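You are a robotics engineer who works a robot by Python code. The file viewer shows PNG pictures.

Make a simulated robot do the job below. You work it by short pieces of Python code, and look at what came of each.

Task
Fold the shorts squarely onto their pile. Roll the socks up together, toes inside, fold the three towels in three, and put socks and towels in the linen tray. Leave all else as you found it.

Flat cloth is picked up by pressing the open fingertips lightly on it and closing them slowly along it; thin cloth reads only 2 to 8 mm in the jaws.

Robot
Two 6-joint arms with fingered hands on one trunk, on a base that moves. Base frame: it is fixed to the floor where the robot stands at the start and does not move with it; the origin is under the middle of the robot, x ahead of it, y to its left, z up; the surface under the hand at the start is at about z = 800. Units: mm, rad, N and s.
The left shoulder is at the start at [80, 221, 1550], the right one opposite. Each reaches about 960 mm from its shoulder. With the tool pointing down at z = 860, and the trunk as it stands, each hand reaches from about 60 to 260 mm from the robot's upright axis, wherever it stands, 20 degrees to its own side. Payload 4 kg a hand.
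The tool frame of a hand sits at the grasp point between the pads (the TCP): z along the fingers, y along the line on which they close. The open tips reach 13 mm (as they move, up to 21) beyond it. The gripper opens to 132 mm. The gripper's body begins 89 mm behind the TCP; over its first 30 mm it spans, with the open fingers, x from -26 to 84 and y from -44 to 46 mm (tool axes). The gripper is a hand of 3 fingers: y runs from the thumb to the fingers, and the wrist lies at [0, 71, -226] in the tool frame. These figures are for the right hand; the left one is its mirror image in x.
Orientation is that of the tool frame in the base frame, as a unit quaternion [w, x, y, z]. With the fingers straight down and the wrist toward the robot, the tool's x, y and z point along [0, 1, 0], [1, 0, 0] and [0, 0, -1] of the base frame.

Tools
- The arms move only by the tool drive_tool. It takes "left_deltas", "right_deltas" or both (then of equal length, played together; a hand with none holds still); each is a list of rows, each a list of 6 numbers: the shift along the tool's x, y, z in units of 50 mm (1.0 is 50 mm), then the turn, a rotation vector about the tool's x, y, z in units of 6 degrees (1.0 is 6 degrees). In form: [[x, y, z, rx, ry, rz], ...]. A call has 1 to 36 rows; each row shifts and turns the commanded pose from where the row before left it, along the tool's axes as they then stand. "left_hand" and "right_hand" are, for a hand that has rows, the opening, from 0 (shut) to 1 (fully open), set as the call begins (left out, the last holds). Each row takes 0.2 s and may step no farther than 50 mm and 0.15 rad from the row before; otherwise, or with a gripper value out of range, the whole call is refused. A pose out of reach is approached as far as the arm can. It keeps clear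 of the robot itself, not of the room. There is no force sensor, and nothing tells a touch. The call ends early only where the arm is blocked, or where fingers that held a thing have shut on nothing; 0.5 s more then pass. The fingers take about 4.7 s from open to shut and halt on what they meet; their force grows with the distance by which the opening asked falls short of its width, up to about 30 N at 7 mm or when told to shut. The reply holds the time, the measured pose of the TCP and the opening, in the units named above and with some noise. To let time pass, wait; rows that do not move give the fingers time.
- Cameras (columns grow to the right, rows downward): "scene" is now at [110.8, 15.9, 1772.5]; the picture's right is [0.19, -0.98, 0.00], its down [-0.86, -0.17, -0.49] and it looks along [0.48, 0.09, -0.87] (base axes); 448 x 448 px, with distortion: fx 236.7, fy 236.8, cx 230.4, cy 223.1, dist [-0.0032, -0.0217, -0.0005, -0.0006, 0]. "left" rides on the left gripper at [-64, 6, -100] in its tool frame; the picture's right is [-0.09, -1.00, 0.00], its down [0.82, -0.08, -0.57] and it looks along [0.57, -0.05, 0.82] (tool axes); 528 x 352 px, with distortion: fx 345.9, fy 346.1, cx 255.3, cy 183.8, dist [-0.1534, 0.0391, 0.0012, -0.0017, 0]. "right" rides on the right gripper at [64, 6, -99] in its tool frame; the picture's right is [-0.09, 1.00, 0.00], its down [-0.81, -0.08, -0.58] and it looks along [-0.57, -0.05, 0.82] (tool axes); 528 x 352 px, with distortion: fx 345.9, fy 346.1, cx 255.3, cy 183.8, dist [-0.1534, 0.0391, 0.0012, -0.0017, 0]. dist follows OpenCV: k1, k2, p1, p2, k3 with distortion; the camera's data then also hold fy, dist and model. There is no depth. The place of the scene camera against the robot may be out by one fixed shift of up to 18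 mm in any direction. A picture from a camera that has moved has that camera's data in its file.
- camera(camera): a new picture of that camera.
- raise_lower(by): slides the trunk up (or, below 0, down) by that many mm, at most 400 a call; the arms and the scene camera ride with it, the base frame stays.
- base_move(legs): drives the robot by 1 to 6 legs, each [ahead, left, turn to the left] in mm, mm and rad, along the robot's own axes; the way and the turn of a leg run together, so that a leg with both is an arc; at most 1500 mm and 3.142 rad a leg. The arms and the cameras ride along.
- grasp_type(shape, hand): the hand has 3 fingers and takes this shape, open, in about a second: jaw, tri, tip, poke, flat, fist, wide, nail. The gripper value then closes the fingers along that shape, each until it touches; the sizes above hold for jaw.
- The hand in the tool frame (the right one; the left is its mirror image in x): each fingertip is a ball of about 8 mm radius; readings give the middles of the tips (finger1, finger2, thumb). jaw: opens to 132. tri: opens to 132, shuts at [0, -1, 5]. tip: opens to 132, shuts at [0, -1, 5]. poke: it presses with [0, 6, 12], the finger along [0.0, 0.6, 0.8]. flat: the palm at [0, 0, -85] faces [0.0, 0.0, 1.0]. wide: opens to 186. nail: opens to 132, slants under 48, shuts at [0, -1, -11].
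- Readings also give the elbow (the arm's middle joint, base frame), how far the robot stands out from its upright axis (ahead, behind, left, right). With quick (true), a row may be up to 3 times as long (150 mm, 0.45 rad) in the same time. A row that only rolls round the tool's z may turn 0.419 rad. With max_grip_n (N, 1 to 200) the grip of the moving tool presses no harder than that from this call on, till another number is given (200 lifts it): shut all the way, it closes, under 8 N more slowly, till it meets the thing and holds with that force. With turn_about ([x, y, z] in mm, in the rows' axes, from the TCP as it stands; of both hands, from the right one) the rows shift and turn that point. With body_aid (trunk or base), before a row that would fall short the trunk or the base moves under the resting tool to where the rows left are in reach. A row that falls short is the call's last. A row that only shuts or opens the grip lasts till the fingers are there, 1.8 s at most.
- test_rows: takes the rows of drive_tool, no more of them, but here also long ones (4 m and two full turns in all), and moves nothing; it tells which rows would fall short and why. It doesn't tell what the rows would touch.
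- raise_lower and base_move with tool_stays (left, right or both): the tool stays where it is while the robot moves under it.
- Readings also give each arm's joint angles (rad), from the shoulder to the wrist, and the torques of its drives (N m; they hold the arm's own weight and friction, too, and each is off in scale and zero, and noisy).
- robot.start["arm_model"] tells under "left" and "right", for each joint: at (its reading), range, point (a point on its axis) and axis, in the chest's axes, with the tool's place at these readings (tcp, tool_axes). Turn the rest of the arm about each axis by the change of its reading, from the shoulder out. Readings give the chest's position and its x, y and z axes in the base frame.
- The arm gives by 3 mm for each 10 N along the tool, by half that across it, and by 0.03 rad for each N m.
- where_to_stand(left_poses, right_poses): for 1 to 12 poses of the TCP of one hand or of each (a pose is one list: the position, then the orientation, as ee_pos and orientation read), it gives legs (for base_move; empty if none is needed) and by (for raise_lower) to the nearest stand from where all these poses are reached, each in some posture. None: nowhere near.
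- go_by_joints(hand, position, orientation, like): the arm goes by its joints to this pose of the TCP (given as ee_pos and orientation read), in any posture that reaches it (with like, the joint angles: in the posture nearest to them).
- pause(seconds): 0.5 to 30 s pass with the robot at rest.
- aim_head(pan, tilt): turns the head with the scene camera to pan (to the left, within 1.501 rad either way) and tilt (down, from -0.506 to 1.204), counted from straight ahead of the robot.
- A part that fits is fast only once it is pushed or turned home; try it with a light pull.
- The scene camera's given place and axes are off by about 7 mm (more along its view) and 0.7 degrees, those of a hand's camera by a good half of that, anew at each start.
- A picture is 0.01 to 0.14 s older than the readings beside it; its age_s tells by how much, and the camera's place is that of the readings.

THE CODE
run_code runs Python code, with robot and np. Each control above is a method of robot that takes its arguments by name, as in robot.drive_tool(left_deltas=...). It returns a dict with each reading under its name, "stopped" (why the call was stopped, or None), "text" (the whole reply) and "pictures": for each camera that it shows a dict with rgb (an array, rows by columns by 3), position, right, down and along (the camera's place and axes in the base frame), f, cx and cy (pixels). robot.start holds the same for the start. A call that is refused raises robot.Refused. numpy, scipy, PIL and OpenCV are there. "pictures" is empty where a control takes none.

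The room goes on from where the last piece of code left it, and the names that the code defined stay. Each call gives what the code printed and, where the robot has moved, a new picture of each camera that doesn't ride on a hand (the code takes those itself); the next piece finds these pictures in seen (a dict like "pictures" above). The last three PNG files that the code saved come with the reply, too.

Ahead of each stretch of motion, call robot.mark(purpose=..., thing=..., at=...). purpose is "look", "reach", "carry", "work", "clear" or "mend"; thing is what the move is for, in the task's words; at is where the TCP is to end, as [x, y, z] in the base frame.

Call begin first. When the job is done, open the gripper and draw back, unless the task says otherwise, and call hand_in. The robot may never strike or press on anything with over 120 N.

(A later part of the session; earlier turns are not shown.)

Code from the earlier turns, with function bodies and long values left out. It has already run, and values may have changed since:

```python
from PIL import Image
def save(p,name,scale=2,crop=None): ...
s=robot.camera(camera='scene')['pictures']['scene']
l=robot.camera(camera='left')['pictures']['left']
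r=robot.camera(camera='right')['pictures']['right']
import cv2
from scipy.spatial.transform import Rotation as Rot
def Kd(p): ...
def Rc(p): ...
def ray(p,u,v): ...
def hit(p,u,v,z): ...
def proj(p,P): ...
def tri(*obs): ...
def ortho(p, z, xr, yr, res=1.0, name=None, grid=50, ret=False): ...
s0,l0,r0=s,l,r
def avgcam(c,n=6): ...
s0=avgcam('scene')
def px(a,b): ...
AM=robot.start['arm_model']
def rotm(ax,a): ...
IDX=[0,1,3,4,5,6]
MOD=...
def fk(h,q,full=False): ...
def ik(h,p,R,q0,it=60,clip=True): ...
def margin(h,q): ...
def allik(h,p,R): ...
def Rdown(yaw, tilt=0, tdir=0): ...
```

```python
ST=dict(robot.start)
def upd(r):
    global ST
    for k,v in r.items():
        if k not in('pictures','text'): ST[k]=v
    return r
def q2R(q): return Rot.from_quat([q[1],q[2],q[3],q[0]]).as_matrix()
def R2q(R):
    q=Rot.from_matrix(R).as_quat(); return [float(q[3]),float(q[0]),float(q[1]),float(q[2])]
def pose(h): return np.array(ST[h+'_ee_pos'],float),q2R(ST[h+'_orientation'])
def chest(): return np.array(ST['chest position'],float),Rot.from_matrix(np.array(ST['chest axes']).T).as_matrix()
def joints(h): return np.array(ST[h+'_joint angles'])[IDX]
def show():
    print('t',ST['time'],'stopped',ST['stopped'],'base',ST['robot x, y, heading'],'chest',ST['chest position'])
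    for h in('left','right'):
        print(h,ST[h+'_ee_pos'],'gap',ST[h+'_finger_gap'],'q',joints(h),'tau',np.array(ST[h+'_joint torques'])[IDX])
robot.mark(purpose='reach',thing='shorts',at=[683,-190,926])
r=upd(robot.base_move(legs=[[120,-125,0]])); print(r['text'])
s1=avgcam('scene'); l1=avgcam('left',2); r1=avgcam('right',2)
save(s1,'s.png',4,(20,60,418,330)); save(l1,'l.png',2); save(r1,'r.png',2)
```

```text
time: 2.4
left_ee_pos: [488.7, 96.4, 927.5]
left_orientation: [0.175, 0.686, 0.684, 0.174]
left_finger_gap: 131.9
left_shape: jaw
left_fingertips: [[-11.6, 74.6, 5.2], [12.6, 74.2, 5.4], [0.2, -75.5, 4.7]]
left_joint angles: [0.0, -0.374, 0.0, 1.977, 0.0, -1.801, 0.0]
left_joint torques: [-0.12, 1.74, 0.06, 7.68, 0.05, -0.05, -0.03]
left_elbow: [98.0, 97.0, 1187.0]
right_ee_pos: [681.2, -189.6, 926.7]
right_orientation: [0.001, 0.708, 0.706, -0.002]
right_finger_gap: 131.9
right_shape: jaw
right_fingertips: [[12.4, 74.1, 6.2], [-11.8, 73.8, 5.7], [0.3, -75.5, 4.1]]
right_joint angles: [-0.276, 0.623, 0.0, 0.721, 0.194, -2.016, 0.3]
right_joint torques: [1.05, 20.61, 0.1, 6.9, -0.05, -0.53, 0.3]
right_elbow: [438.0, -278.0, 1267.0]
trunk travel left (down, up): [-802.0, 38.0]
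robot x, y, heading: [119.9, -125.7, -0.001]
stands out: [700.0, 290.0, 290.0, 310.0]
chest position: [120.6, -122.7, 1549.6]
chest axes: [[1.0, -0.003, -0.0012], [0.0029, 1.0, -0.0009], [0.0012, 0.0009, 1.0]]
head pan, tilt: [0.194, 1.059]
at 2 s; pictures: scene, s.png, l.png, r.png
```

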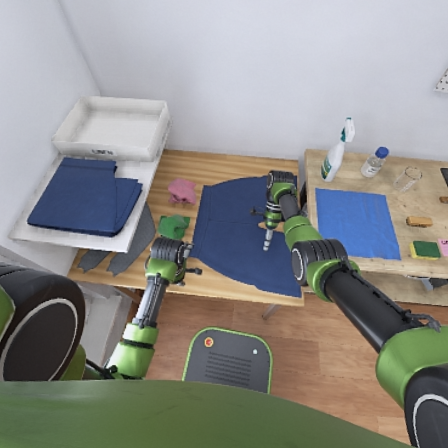

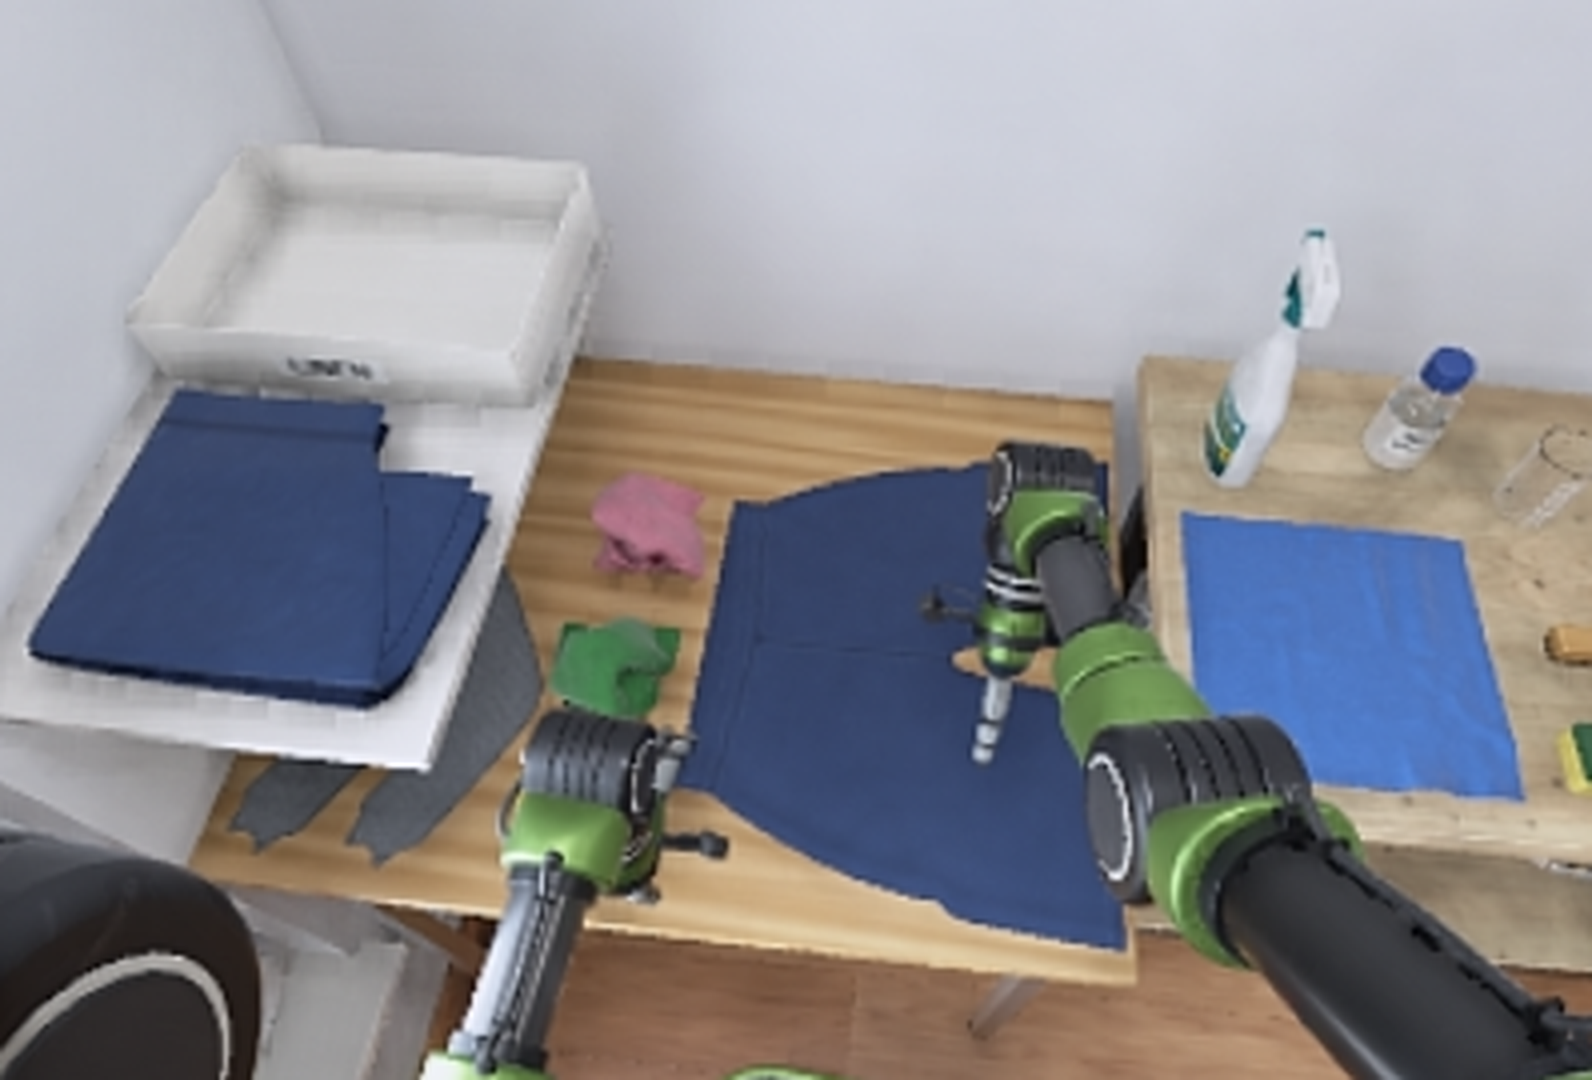

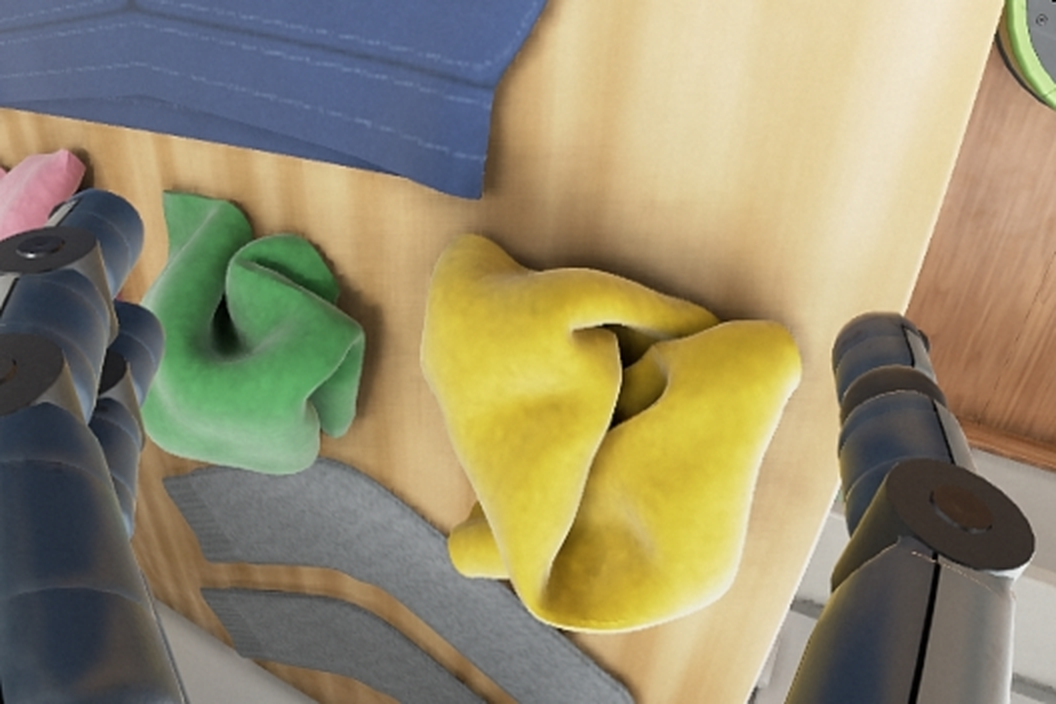

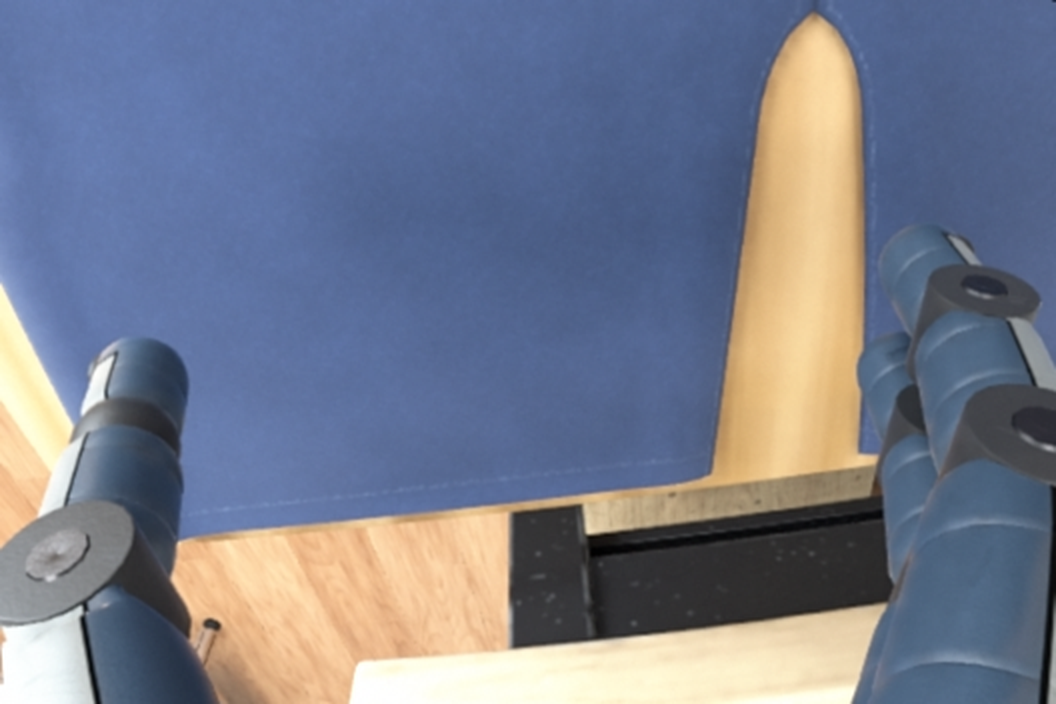

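```python
def px1(a,b): return (20+(a+.5)/4-.5,60+(b+.5)/4-.5)
F=dict(shFR=((520,655),(429,768)),pileBL=((245,313),(176,392)),pileBR=((443,326),(383,404)),pileNotch=((535,393),(471,477)),pileNotch2=((555,410),(489,494)),pileFL=((134,549),(29,650)),
 trayTFL=((202,250),(128,322)),trayTFR=((578,272),(515,350)),trayTBR=((622,106),(585,163)),trayTBL=((297,87),(246,145)),trayBFR=((583,335),(527,404)),label=((390,294),(329,368)),
 tabBR=((1086,353),(1112,402)),tabFL=((228,790),(186,866)),waistFar=((728,446),(735,501)),sock=((295,767),(255,852)),blueBL=((1169,449),(1182,512)),blueBR=((1438,478),(1462,541)),blueFR=((1509,715),(1523,800)),othBL=((1121,309),(1141,356)),leg=((930,975),(975,1032)))
for n,(a,b) in F.items(): print(n,*tri((s0,*px(*a)),(s1,*px1(*b))))
def sweep(pa,pb,xr,yr,zs,res=1.0):
    out=[]
    for z in zs:
        A=ortho(pa,z,xr,yr,res,grid=0,ret=True).astype(float).mean(2);B=ortho(pb,z,xr,yr,res,grid=0,ret=True).astype(float).mean(2)
        A=A-cv2.GaussianBlur(A,(0,0),8);B=B-cv2.GaussianBlur(B,(0,0),8)
        out.append((A*B).sum()/np.sqrt((A*A).sum()*(B*B).sum()))
    return np.array(out)
zs=np.arange(780,820,2); print(zs)
print(sweep(l0,l1,(560,690),(380,560),zs))
print(sweep(r0,r1,(560,700),(-400,-330),zs))
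_=ortho(l1,800,(400,900),(0,700),0.7,'ol.png')
_=ortho(r1,800,(450,950),(-500,0),0.7,'or.png')
_=ortho(s1,800,(300,1300),(-600,700),1.0,'o.png')
```

```text
shFR [ 430.92  238.78 1131.05] [0.9, 0.9]
pileBL [ 708.88  580.34 1167.68] [1.4, 1.4]
pileBR [ 737.17  401.58 1157.81] [1.3, 1.3]
pileNotch [ 675.79  295.66 1155.15] [0.8, 0.8]
pileNotch2 [ 660.79  273.43 1155.11] [0.0, 0.0]
pileFL [ 451.99  561.13 1157.91] [0.5, 0.5]
trayTFL [ 748.9   627.68 1200.92] [0.7, 0.7]
trayTFR [ 769.95  274.6  1211.2 ] [1.0, 1.0]
trayTBR [1023.31  299.22 1209.37] [0.0, 0.0]
trayTBL [ 975.58  625.63 1221.83] [0.1, 0.1]
trayBFR [ 761.09  276.94 1152.47] [2.6, 2.6]
label [ 761.62  460.62 1165.28] [0.6, 0.6]
tabBR [1217.95 -292.4   809.89] [0.9, 0.9]
tabFL [377.77 623.94 796.45] [4.2, 4.2]
waistFar [959.98 175.91 799.38] [0.1, 0.1]
sock [403.66 540.24 829.54] [0.3, 0.3]
blueBL [ 966.13 -362.36  903.17] [1.6, 1.6]
blueBR [ 981.32 -675.12  907.75] [0.8, 0.8]
blueFR [ 672.78 -699.35  903.04] [0.7, 0.7]
othBL [1213.95 -309.43  896.69] [1.4, 1.4]
leg [ 503.49 -290.91   -5.8 ] [3.0, 3.0]
[780 782 784 786 788 790 792 794 796 798 800 802 804 806 808 810 812 814 816 818]
[-0.03 -0.01  0.01  0.01 -0.   -0.01  0.03  0.07  0.12  0.18  0.27  0.34  0.31  0.23  0.16  0.1   0.04 -0.01 -0.03 -0.03]
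[-0.03 -0.06 -0.05 -0.08 -0.1  -0.11 -0.1  -0.08 -0.06 -0.01  0.06  0.15  0.23  0.27  0.24  0.12 -0.02 -0.15 -0.18 -0.14]
at 2 s; pictures: ol.png, or.png, o.png
```

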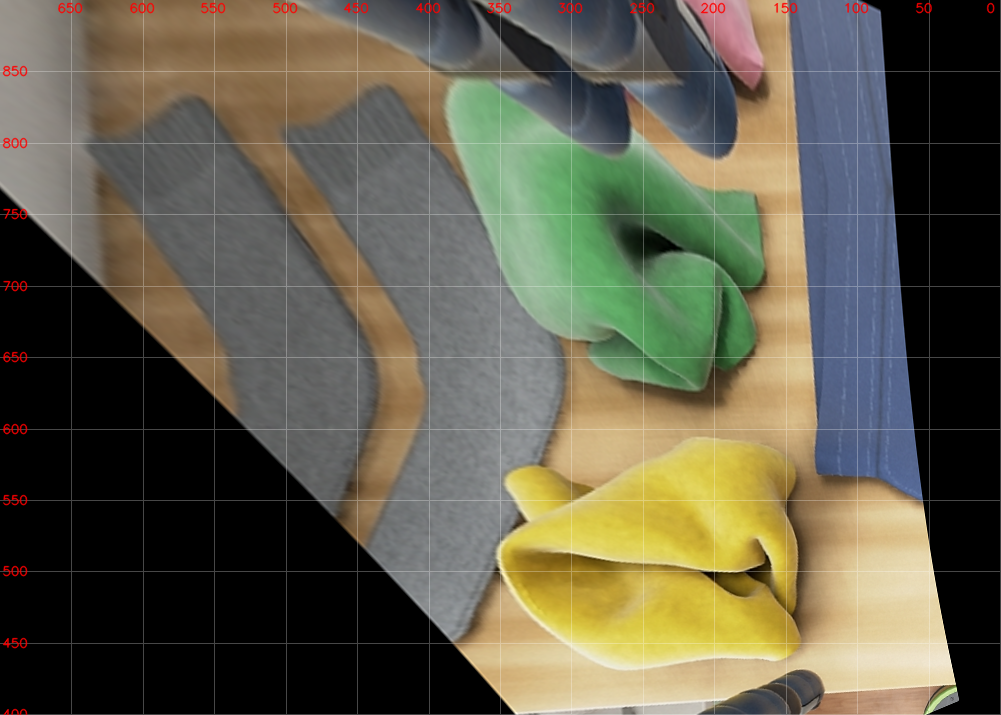

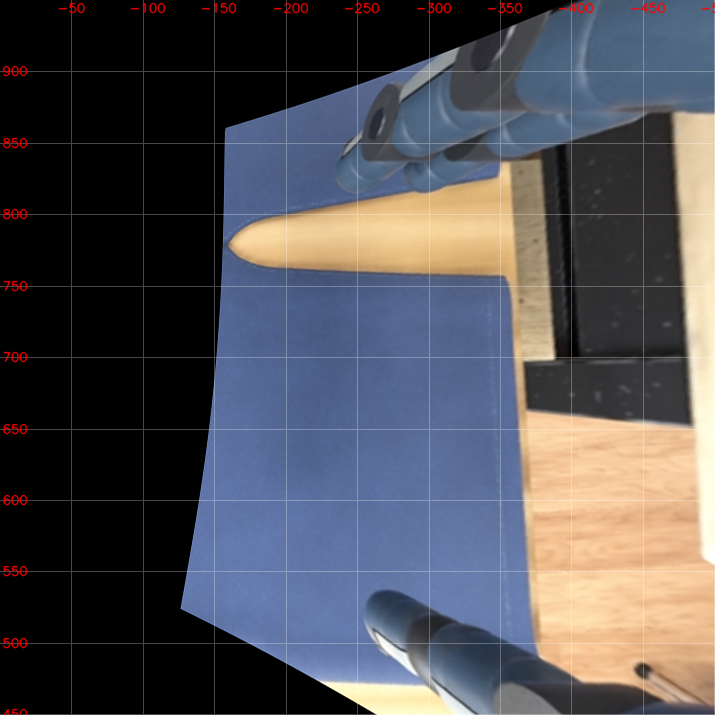

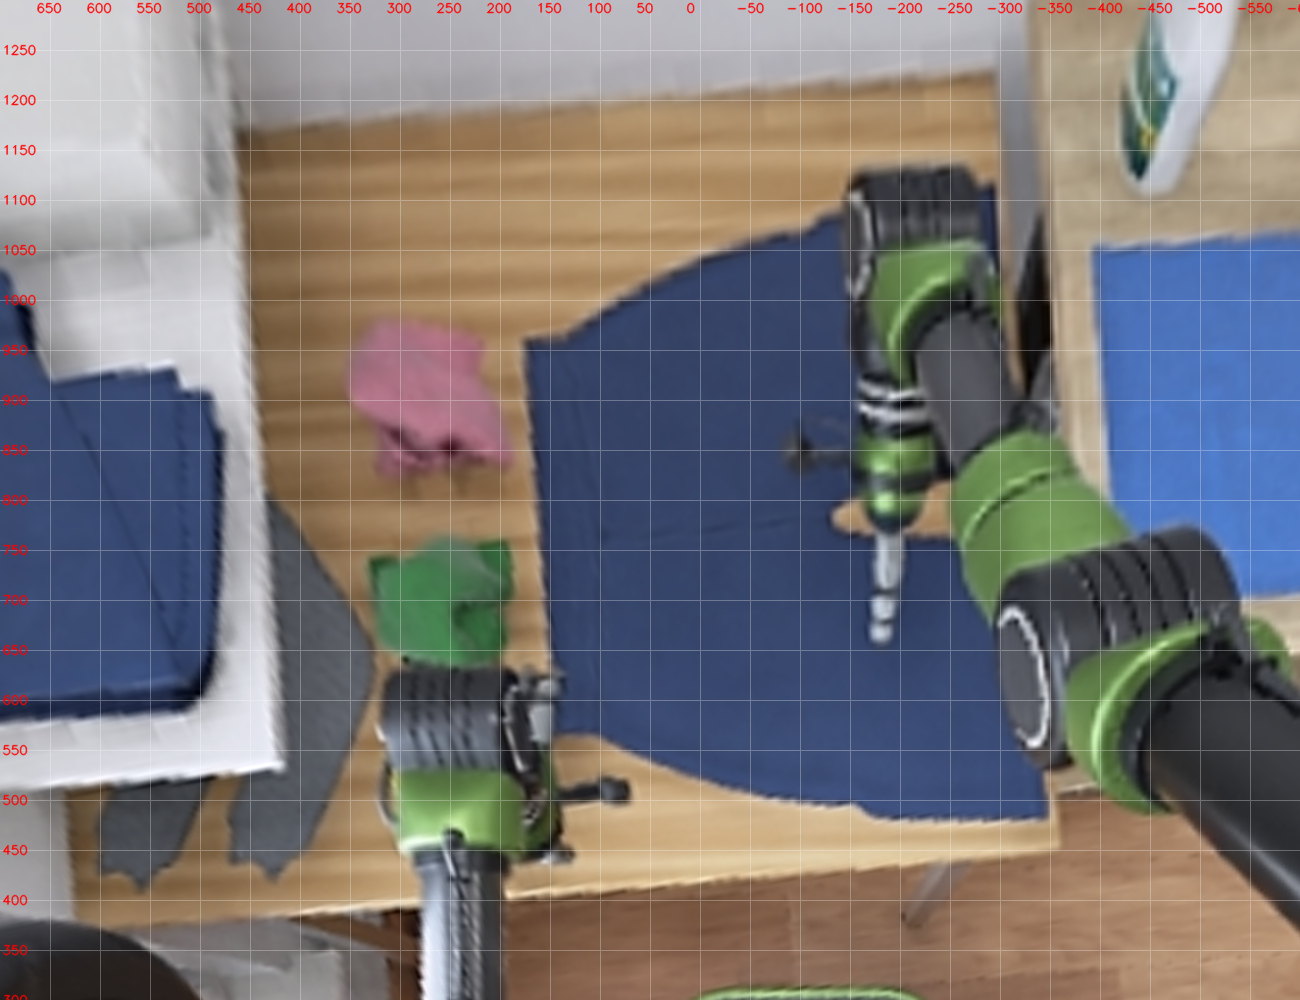

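```python
from scipy.spatial.transform import Slerp
from scipy.interpolate import PchipInterpolator
def toC(p,R,ch=None):
    c,Rc_=ch if ch is not None else chest(); return Rc_.T@(np.array(p,float)-c),Rc_.T@R
def fromC(p,R,ch=None):
    c,Rc_=ch if ch is not None else chest(); return Rc_@p+c,Rc_@R
def mkch(x,y,hd,z): return np.array([x,y,z],float),rotm([0,0,1],np.radians(hd))
def curve(W,smooth=True):
    # W: list of (p,R) -> function of u in [0,len-1]
    t=np.arange(len(W)); P=np.array([w[0] for w in W],float)
    if smooth and len(W)>2: fp=PchipInterpolator(t,P)
    else: fp=lambda u:np.stack([np.interp(u,t,P[:,i]) for i in range(3)],-1)
    sl=Slerp(t,Rot.from_matrix([w[1] for w in W]))
    return lambda u:(fp(u),sl(u).as_matrix())
def plan(Ws,step=30,ang=0.13,smooth=True,ease=True):
    # Ws: dict hand-> waypoints incl. start; all the same length
    C={h:curve(W,smooth) for h,W in Ws.items()}; n=len(next(iter(Ws.values())))-1
    u=np.linspace(0,n,200*n+1); cost=np.zeros(len(u)-1)
    for h in C:
        P,R=C[h](u); d=np.linalg.norm(np.diff(P,axis=0),axis=1)/step
        a=(Rot.from_matrix(R[:-1]).inv()*Rot.from_matrix(R[1:])).magnitude()/ang
        cost=np.maximum(cost,np.maximum(d,a))
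    S=np.r_[0,np.cumsum(cost+1e-9)]
    N=max(1,int(np.ceil(S[-1]+(1 if ease and S[-1]>1.5 else 0))))
    w=np.ones(N)
    if ease and N>=3: w[0]=w[-1]=0.5
    uu=np.interp(np.cumsum(w)/w.sum()*S[-1],S,u); uu=np.clip(uu,0,n)
    return {h:list(zip(*C[h](uu))) for h in C}
def rows(start,seq):
    p,R=start; out=[]
    for p2,R2 in seq:
        out.append([float(v) for v in np.r_[R.T@(p2-p)/50,Rot.from_matrix(R.T@R2).as_rotvec()/np.radians(6)]]); p,R=p2,R2
    return out
def track(h,seq,q0=None,ch=None):
    q=joints(h) if q0 is None else np.array(q0,float); Q=[];E=[]
    for p,R in seq:
        q,e=ik(h,*toC(p,R,ch),q); Q.append(q);E.append(e)
    return np.array(Q),np.array(E)
def report(h,seq,q0=None,ch=None,verbose=False):
    Q,E=track(h,seq,q0,ch); M=[margin(h,q) for q in Q]
    dq=np.abs(np.diff(Q,axis=0)).max() if len(Q)>1 else 0
    print(h,'n',len(seq),'maxerr %.4f minmargin %.2f@%d maxdq %.2f'%(E.max(),min(M),int(np.argmin(M)),dq),'q_end',Q[-1])
    if verbose:
        for (p,R),q,e in zip(seq,Q,E): print('  ',p.round(),q,'%.3f'%e)
    return Q
A=lambda *v:np.array(v,float)
WR=[(A(506,-337,818),Rdown(135)),(A(455,-340,1000),Rdown(135,20,0)),(A(600,-331,1075),Rdown(130,10,0)),(A(770,-321,965),Rdown(120)),(A(915,-312,830),Rdown(115,5,0))]
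WL=[(A(604,96,818),Rdown(225)),(A(500,90,905),Rdown(225,20,0)),(A(590,95,958),Rdown(225,10,0)),(A(690,101,900),Rdown(225)),(A(770,106,830),Rdown(225))]
pl=plan(dict(left=WL,right=WR))
for cz in(1250,1300,1350,1400,1450):
    ch=mkch(120,-123,0,cz); print(cz)
    for h,W in(('left',WL),('right',WR)):
        for q in allik(h,*toC(*W[0],ch)):
            if q[4]<0: print('  ',q,end=' '); report(h,pl[h],q,ch)
```

```text
1250
   [-0.14  0.05  2.13 -0.54 -1.7  -2.42] left n 27 maxerr 0.1890 minmargin 0.00@5 maxdq 0.11 q_end [-0.08  0.47  1.58 -0.51 -1.55 -2.4 ]
   [-0.22 -0.19  2.39 -0.58 -1.74 -2.37] right n 27 maxerr 0.5526 minmargin 0.00@2 maxdq 0.23 q_end [-0.14  0.97  0.65 -0.69 -1.36 -1.78]
1300
   [-0.14 -0.    2.03 -0.54 -1.57 -2.34] left n 27 maxerr 0.0348 minmargin 0.00@6 maxdq 0.10 q_end [-0.08  0.43  1.49 -0.52 -1.44 -2.34]
   [-0.22 -0.26  2.28 -0.57 -1.6  -2.28] right n 27 maxerr 0.5027 minmargin 0.00@3 maxdq 0.27 q_end [-0.14  1.06  0.33 -0.74 -1.18 -1.62]
1350
   [-0.14 -0.04  1.92 -0.55 -1.44 -2.27] left n 27 maxerr 0.0000 minmargin 0.09@7 maxdq 0.11 q_end [-0.08  0.4   1.38 -0.53 -1.32 -2.27]
   [-0.22 -0.3   2.16 -0.58 -1.46 -2.19] right n 27 maxerr 0.3524 minmargin 0.00@4 maxdq 0.43 q_end [-0.14  0.95  0.43 -0.72 -1.17 -1.63]
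1400
   [-0.14 -0.06  1.79 -0.56 -1.32 -2.19] left n 27 maxerr 0.0000 minmargin 0.21@7 maxdq 0.11 q_end [-0.08  0.4   1.24 -0.55 -1.2  -2.19]
   [-0.22 -0.31  2.03 -0.59 -1.34 -2.11] right n 27 maxerr 0.1876 minmargin 0.00@5 maxdq 0.49 q_end [-0.14  0.89  0.43 -0.71 -1.12 -1.61]
1450
   [-0.14 -0.06  1.65 -0.59 -1.19 -2.1 ] left n 27 maxerr 0.0000 minmargin 0.34@8 maxdq 0.12 q_end [-0.08  0.42  1.06 -0.59 -1.07 -2.1 ]
   [-0.22 -0.31  1.88 -0.62 -1.22 -2.03] right n 27 maxerr 0.2416 minmargin 0.01@7 maxdq 0.38 q_end [-0.14  0.83  0.43 -0.69 -1.06 -1.59]
at 2 s; pictures: none, as the robot has not moved
```

```python
WR=[(A(506,-337,818),Rdown(135)),(A(470,-339,940),Rdown(135)),(A(480,-338,1040),Rdown(135))]
WL=[(A(604,96,818),Rdown(225)),(A(540,92,880),Rdown(225)),(A(505,90,935),Rdown(225))]
WR2=[(A(560,-334,1040),Rdown(135)),(A(690,-326,1030),Rdown(130)),(A(820,-318,920),Rdown(125,5)),(A(905,-312,830),Rdown(120,10,0))]
WL2=[(A(585,90,935),Rdown(225)),(A(640,97,935),Rdown(225)),(A(710,102,885),Rdown(225)),(A(760,106,830),Rdown(225))]
pl=plan(dict(left=WL,right=WR)); pl2=plan(dict(left=WL2,right=WR2))
for cz in(1420,1450,1480,1510,1550):
    ch=mkch(120,-123,0,cz); print(cz)
    for h,W in(('left',WL),('right',WR)):
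        for q in allik(h,*toC(*W[0],ch)):
            if q[4]<0:
                Q=report(h,pl[h],q,ch); report(h,pl2[h],Q[-1],mkch(200,-123,0,cz))
print(allik('left',*toC(*WL[0],mkch(120,-123,0,1450))))
print(allik('right',*toC(*WR[0],mkch(120,-123,0,1450))))
```

```text
1420
left n 9 maxerr 0.0000 minmargin 0.29@8 maxdq 0.08 q_end [-0.22 -0.27  2.28 -0.57 -1.59 -2.27]
left n 16 maxerr 0.0002 minmargin 0.30@0 maxdq 0.08 q_end [-0.1   0.14  1.54 -0.55 -1.25 -2.2 ]
right n 9 maxerr 0.0000 minmargin 0.02@8 maxdq 0.10 q_end [-0.24 -0.16  2.54 -0.62 -1.9  -2.47]
right n 16 maxerr 0.0001 minmargin 0.06@0 maxdq 0.16 q_end [-0.17  0.54  0.93 -0.76 -1.14 -1.66]
1450
left n 9 maxerr 0.0000 minmargin 0.36@8 maxdq 0.08 q_end [-0.22 -0.29  2.21 -0.57 -1.51 -2.22]
left n 16 maxerr 0.0002 minmargin 0.37@0 maxdq 0.08 q_end [-0.1   0.14  1.45 -0.57 -1.17 -2.15]
right n 9 maxerr 0.0000 minmargin 0.07@8 maxdq 0.10 q_end [-0.24 -0.23  2.49 -0.6  -1.81 -2.4 ]
right n 16 maxerr 0.0001 minmargin 0.11@0 maxdq 0.19 q_end [-0.17  0.57  0.78 -0.8  -1.06 -1.57]
1480
left n 9 maxerr 0.0000 minmargin 0.44@8 maxdq 0.08 q_end [-0.22 -0.31  2.13 -0.58 -1.43 -2.17]
left n 16 maxerr 0.0002 minmargin 0.45@0 maxdq 0.09 q_end [-0.1   0.16  1.35 -0.59 -1.09 -2.09]
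right n 9 maxerr 0.0000 minmargin 0.13@8 maxdq 0.11 q_end [-0.24 -0.28  2.43 -0.59 -1.71 -2.34]
right n 16 maxerr 0.0001 minmargin 0.17@0 maxdq 0.23 q_end [-0.17  0.64  0.56 -0.87 -0.96 -1.44]
1510
left n 9 maxerr 0.0000 minmargin 0.52@8 maxdq 0.09 q_end [-0.22 -0.31  2.05 -0.59 -1.35 -2.12]
left n 16 maxerr 0.0002 minmargin 0.53@0 maxdq 0.09 q_end [-0.1   0.18  1.23 -0.62 -1.02 -2.03]
right n 9 maxerr 0.0000 minmargin 0.20@8 maxdq 0.11 q_end [-0.24 -0.32  2.37 -0.58 -1.63 -2.28]
right n 16 maxerr 0.0300 minmargin 0.00@15 maxdq 0.42 q_end [-0.17  0.96  0.03 -1.16 -0.71 -0.99]
1550
left n 9 maxerr 0.0000 minmargin 0.63@8 maxdq 0.10 q_end [-0.22 -0.31  1.93 -0.61 -1.26 -2.05]
left n 16 maxerr 0.0002 minmargin 0.64@0 maxdq 0.11 q_end [-0.1   0.22  1.05 -0.68 -0.91 -1.93]
right n 9 maxerr 0.0000 minmargin 0.29@8 maxdq 0.12 q_end [-0.24 -0.36  2.27 -0.58 -1.52 -2.21]
right n 16 maxerr 0.1414 minmargin 0.33@0 maxdq 0.35 q_end [-0.17  0.61  0.47 -0.86 -0.84 -1.4 ]
[array([-0.14, -0.06,  1.65, -0.59, -1.19, -2.1 ]), array([-0.14, -0.06,  1.65,  2.56,  1.19,  1.04])]
[array([-0.22, -0.31,  1.88, -0.62, -1.22, -2.03]), array([-0.22, -0.31,  1.88,  2.53,  1.22,  1.12])]
at 2 s; pictures: none, as the robot has not moved
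```

```python
TH=np.radians(3.8); TO=A(445,-381,0); RT=rotm([0,0,1],TH)
def T2B(u,v,z=0): return TO+RT@A(u,v,z)
def B2T(p):
    p=np.array(p,float)
    if p.shape[-1]==2: p=np.r_[p,0]
    return (p-TO)@RT
print('shelf',B2T(A(431,222,1130)),'tray',B2T(A(770,257,1210)),B2T(A(749,612,1210)),B2T(A(1023,280,1210)),'oth',B2T(A(590,-372,900)),B2T(A(1214,-335,900)),'tabFL',B2T(A(377,603,0)))
OBS=dict(table=((0,0,770),(785,995,802)),shelf=((20,598,1100),(700,1010,1160)),tray=((355,610,1130),(635,985,1215)),other=((140,-900,860),(800,-2,903)),lwall=((-800,1010,0),(900,1200,2500)),bwall=((800,-2000,0),(900,1200,2500)),bottle=((590,-130,900),(690,-30,1170)))
def spheres(h,q,ch=None,gap=50):
    p,R,P,Ax=fk(h,q,True); sx=1 if h=='right' else -1; g=gap/2+8
    L=[((12,g,5),8),((-12,g,5),8),((0,-g,5),8),((12,g*.6+32,-45),13),((-12,g*.6+32,-45),13),((0,-g*.6-32,-45),13),((0,0,-115),46),((64*sx,6,-102),22),((0,20,-160),46)]
    S=[(p+R@A(*a),r,'tip' if i<3 else 'hand%d'%i) for i,(a,r) in enumerate(L)]
    S+=[(P[4],68,'wrist'),(P[2],68,'elbow')]
    S+=[(P[3]+(P[4]-P[3])*t,48,'fore') for t in (0,.25,.5,.75)]+[(P[1]+(P[2]-P[1])*t,60,'upper') for t in (0,.25,.5,.75)]
    c,Rc_=ch if ch is not None else chest()
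    return [(Rc_@a+c,r,n) for a,r,n in S]
def clear(h,Q,ch=None,gap=50,skip=()):
    best={}
    for i,q in enumerate(Q):
        for c,r,n in spheres(h,q,ch,gap):
            t=B2T(c)
            for o,(lo,hi) in OBS.items():
                if o in skip: continue
                d=np.linalg.norm(np.maximum(0,np.maximum(A(*lo)-t,t-A(*hi))))-r
                k=o+('/tip' if n=='tip' else '')
                if k not in best or d<best[k][0]: best[k]=(round(d),n,i)
    print('  clear',h,{k:v for k,v in best.items() if v[0]<60})
def mutual(QL,QR,ch=None,gap=50):
    b=(1e9,)
    for i,(a,c) in enumerate(zip(QL,QR)):
        SL=spheres('left',a,ch,gap);SR=spheres('right',c,ch,gap)
        for p,r,n in SL:
            for p2,r2,n2 in SR:
                d=np.linalg.norm(p-p2)-r-r2
                if d<b[0]: b=(round(d),n,n2,i)
    print('  mutual',b)
CMD={}
def sync(h=None):
    for k in ([h] if h else ('left','right')): CMD[k]=toC(*pose(k))
def cmd(h): return fromC(*CMD[h])
def mk(step=30,ang=0.13,smooth=True,ease=True,**W):
    return plan({h:[cmd(h)]+list(w) for h,w in W.items()},step,ang,smooth,ease)
def check(pl,gap=50,verbose=False,test=True,skip=()):
    Q={}
    for h in pl: Q[h]=report(h,pl[h],verbose=verbose); clear(h,Q[h],gap=gap,skip=skip)
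    n=len(next(iter(Q.values())))
    mutual(*[Q.get(h,[joints(h)]*n) for h in('left','right')],gap=gap)
    if test and n<=36:
        print('  test:',robot.test_rows(**{h+'_deltas':rows(cmd(h),pl[h]) for h in pl})['text'][:700])
    return Q
def run(pl,quiet=False,**kw):
    n=len(next(iter(pl.values())))
    for i in range(0,n,36):
        r=upd(robot.drive_tool(**{h+'_deltas':rows(cmd(h),pl[h][i:i+36]) for h in pl},**kw))
        for h in pl: CMD[h]=pl[h][i:i+36][-1]; CMD[h]=toC(*CMD[h])
        if r['stopped']: print('STOPPED',r['text'][:900]); sync(); break
    if not quiet: show(); err()
    return r
def err():
    for h in('left','right'):
        p,R=pose(h); c,Rr=cmd(h); print('  ',h,'meas-cmd',p-c,'rot',np.degrees(Rot.from_matrix(R@Rr.T).as_rotvec()),'tips',ST[h+'_fingertips'])
def jpath(h,q1,n=6,q0=None):
    q0=joints(h) if q0 is None else q0
    return [fromC(*fk(h,q0+(q1-q0)*t)) for t in np.linspace(0,1,n+1)[1:]]
sync()
HL=(A(604,96,955),Rdown(225)); HR=(A(506,-337,955),Rdown(135))
qL,_=ik('left',*toC(*HL),[-0.14,-0.06,1.65,-0.59,-1.19,-2.1]); qR,_=ik('right',*toC(*HR),[-0.22,-0.31,1.88,-0.62,-1.22,-2.03])
WL=jpath('left',qL); WR=jpath('right',qR); WL[-1]=HL; WR[-1]=HR
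for a,b in zip(WL,WR): print(a[0].round(),b[0].round())
pl=mk(left=WL,right=WR,step=40,ang=0.14); Q=check(pl,gap=90)
```

```text
shelf [  25.99  602.6  1130.  ] tray [ 366.57  615.06 1210.  ] [ 369.14  970.67 1210.  ] [ 620.54  621.24 1210.  ] oth [145.28  -0.63 900.  ] [770.36  -5.07 900.  ] tabFL [ -2.64 986.34   0.  ]
[523.  78. 934.] [ 682. -189.  903.]
[548.  62. 938.] [ 667. -194.  893.]
[564.  54. 940.] [ 635. -209.  893.]
[575.  56. 941.] [ 593. -237.  902.]
[587.  71. 944.] [ 548. -281.  920.]
[604.  96. 955.] [ 506. -337.  955.]
left n 20 maxerr 0.0000 minmargin 0.21@0 maxdq 0.12 q_end [-0.14 -0.06  1.76 -0.57 -1.29 -2.17]
  clear left {'shelf': (55, 'wrist', 0)}
right n 20 maxerr 0.0000 minmargin 0.02@0 maxdq 0.13 q_end [-0.22 -0.31  1.99 -0.6  -1.31 -2.09]
  clear right {'table/tip': (56, 'tip', 8), 'other/tip': (35, 'tip', 16), 'other': (39, 'hand5', 14)}
  mutual (164, 'tip', 'hand3', 9)
  test: every row is in reach
left fingertips at the last pose, as now bent (base frame): [[543.0, 51.0, 951.0], [560.0, 34.0, 951.0], [657.0, 148.0, 952.0]]
right fingertips at the last pose, as now bent (base frame): [[445.0, -294.0, 950.0], [462.0, -277.0, 950.0], [558.0, -391.0, 951.0]]
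at 2 s; pictures: scene
```

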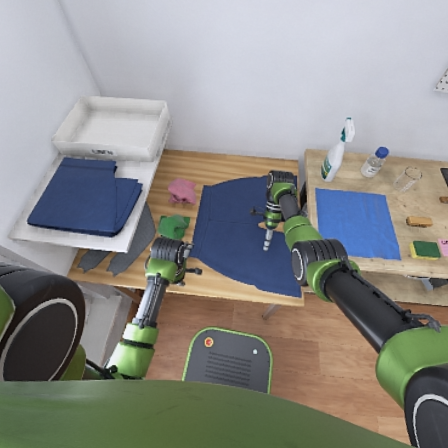

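```python
p0=cmd('left')[0]
WL=[(p0+(HL[0]-p0)*(i+1)/6,w[1]) for i,w in enumerate(WL)]
pl=mk(left=WL,right=WR,step=40,ang=0.14); Q=check(pl,gap=90)
robot.mark(purpose='reach',thing='shorts',at=[506,-337,818])
run(pl,left_hand=0.40,right_hand=0.40)
upd(robot.raise_lower(by=-85)); show(); err()
def look(n=2,sc=2):
    global lc,rc,sc_
    lc=avgcam('left',n); rc=avgcam('right',n); sc_=avgcam('scene',5)
    im=np.vstack([cv2.resize(c['rgb'],None,fx=sc,fy=sc,interpolation=cv2.INTER_CUBIC) for c in (lc,rc)])
    Image.fromarray(im).save('hands.png')
look(); s2,l2,r2=sc_,lc,rc
a=ortho(lc,804,(480,720),(-60,200),0.4,grid=20); b=ortho(rc,804,(420,660),(-440,-180),0.4,grid=20)
Image.fromarray(np.hstack([a,b])).save('o.png')
```

```text
left n 20 maxerr 0.0000 minmargin 0.22@0 maxdq 0.14 q_end [-0.14 -0.06  1.76 -0.57 -1.29 -2.17]
  clear left {'shelf': (34, 'wrist', 6)}
right n 20 maxerr 0.0000 minmargin 0.02@0 maxdq 0.13 q_end [-0.22 -0.31  1.99 -0.6  -1.31 -2.09]
  clear right {'table/tip': (56, 'tip', 8), 'other/tip': (35, 'tip', 16), 'other': (39, 'hand5', 14)}
  mutual (205, 'tip', 'hand7', 5)
  test: every row is in reach
left fingertips at the last pose, as now bent (base frame): [[543.0, 51.0, 951.0], [560.0, 34.0, 951.0], [656.0, 148.0, 952.0]]
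right fingertips at the last pose, as now bent (base frame): [[445.0, -294.0, 950.0], [462.0, -277.0, 950.0], [558.0, -391.0, 951.0]]
t 7.6 stopped None base [119.9, -125.7, -0.001] chest [120.8, -124.1, 1549.6]
left [603.5, 95.3, 955.5] gap 52.4 q [-0.14 -0.07  1.77 -0.57 -1.29 -2.16] tau [-0.82  7.33  8.57 -0.42  0.24  0.04]
right [505.3, -337.3, 954.8] gap 52.0 q [-0.22 -0.32  2.   -0.59 -1.31 -2.09] tau [ 0.36  4.11  8.76 -0.57  0.14  0.42]
   left meas-cmd [-0.5 -0.7  0.5] rot [-0.    0.    0.23] tips [[-11.8, 34.4, 4.9], [11.5, 33.7, 6.2], [0.5, -35.0, 3.4]]
   right meas-cmd [-0.7 -0.3 -0.2] rot [0.02 0.26 0.03] tips [[12.3, 33.8, 4.6], [-12.1, 34.0, 4.7], [-0.5, -34.7, 4.3]]
t 9.3 stopped None base [119.9, -125.7, -0.001] chest [120.5, -124.2, 1465.0]
left [602.5, 95.2, 870.7] gap 52.4 q [-0.14 -0.07  1.77 -0.57 -1.29 -2.16] tau [-0.2   8.3   8.05 -0.44  0.41  0.04]
right [504.5, -337.6, 870.4] gap 52.0 q [-0.22 -0.32  2.   -0.59 -1.31 -2.09] tau [ 1.24  4.86  8.3  -0.44  0.26  0.46]
   left meas-cmd [-1.26 -0.7   0.25] rot [-0.    0.01  0.23] tips [[-11.8, 34.4, 4.9], [11.5, 33.7, 6.2], [0.5, -35.0, 3.4]]
   right meas-cmd [-1.26 -0.5  -0.04] rot [0.02 0.26 0.03] tips [[12.3, 33.8, 4.6], [-12.1, 34.0, 4.7], [-0.5, -34.7, 4.3]]
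at 9 s; pictures: scene, hands.png, o.png
```

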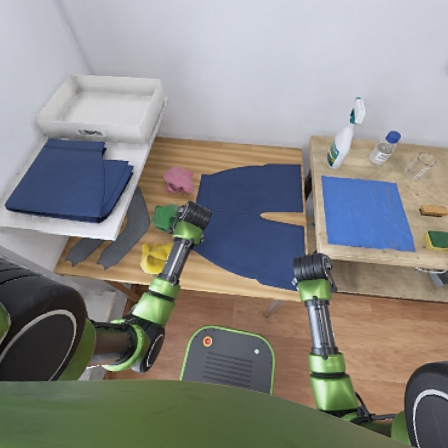

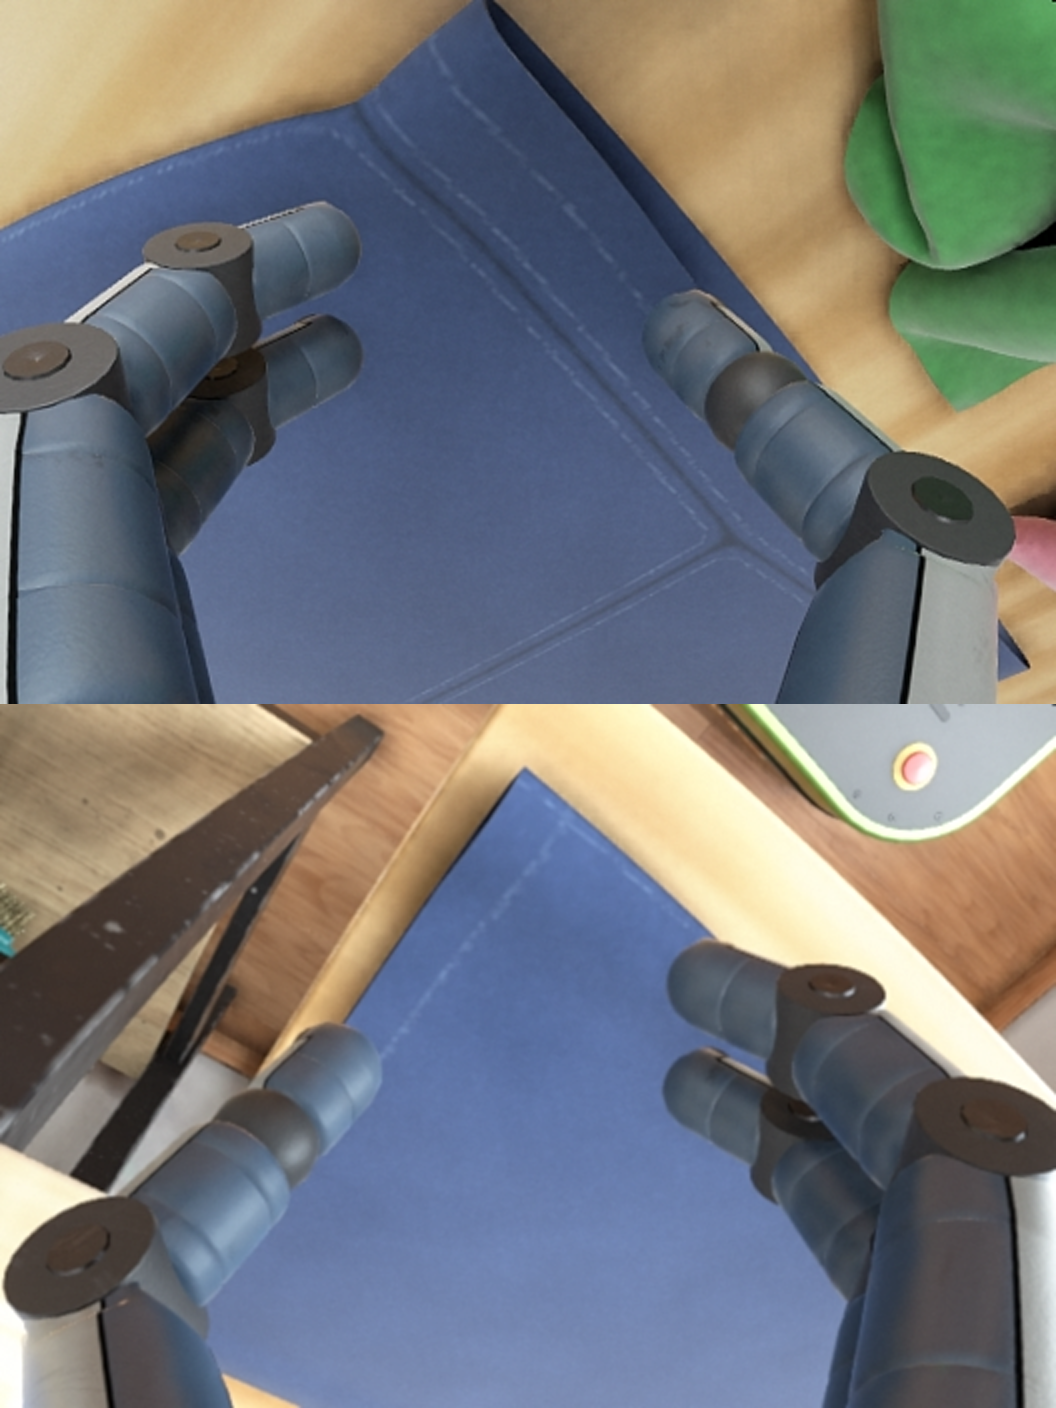

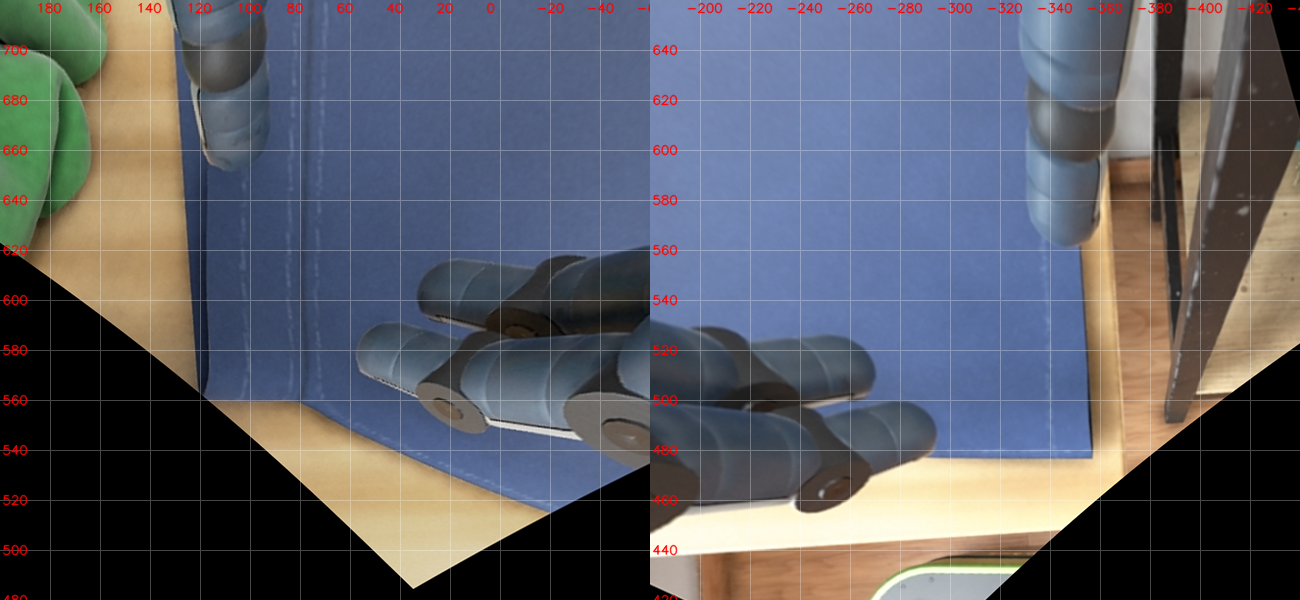

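```python
H2=lambda a,b:((a+.5)/2-.5,(b+.5)/2-.5)
print('hem',tri((r0,*H2(425,679)),(r2,*H2(525,64))))
print('waist',tri((l1,*H2(481,198)),(l2,*H2(483,-2))))
print('yoke',tri((l1,*H2(131,8)),(l2,*H2(728,543))))
print('wbcorner',tri((l1,*H2(494,90)),(l2,*H2(357,102))))
print('farwaist',hit(l2,*H2(1031,667),804))
def tipov(c,h,st):
    p=np.array(st[h+'_ee_pos']);R=q2R(st[h+'_orientation']); outs=[]
    for t in st[h+'_fingertips']:
        P=p+R@A(*t); uv=proj(c,P)[0]; d=P-c['position']; n=d/np.linalg.norm(d); e1=np.cross(n,[0,1,.3]);e1/=np.linalg.norm(e1);e2=np.cross(n,e1)
        ring=proj(c,[P+8*(np.cos(a)*e1+np.sin(a)*e2) for a in np.linspace(0,6.28,40)])
        M=np.array([[5,0,200-5*uv[0]],[0,5,200-5*uv[1]]]); im=cv2.warpAffine(c['rgb'],M,(400,400),flags=cv2.INTER_CUBIC)
        cv2.polylines(im,[((ring-uv)*5+200).astype('int32')],True,(255,0,0),1); outs.append(im)
    return np.hstack(outs)
Image.fromarray(np.vstack([tipov(l2,'left',ST),tipov(r2,'right',ST)])).save('t1.png')
Image.fromarray(np.vstack([tipov(l0,'left',robot.start),tipov(r0,'right',robot.start)])).save('t2.png')
_=ortho(s2,804,(350,1250),(-500,700),1.0,'o.png')
```

```text
hem (array([ 480.66, -359.35,  815.49]), [5.3, 5.3])
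waist (array([560.22, 120.69, 815.1 ]), [0.8, 0.8])
yoke (array([741.83,  75.5 , 816.32]), [1.0, 1.0])
wbcorner (array([559.28,  83.6 , 812.31]), [0.0, 0.0])
farwaist [953.03 145.53 804.  ]
at 9 s; pictures: t1.png, t2.png, o.png
```

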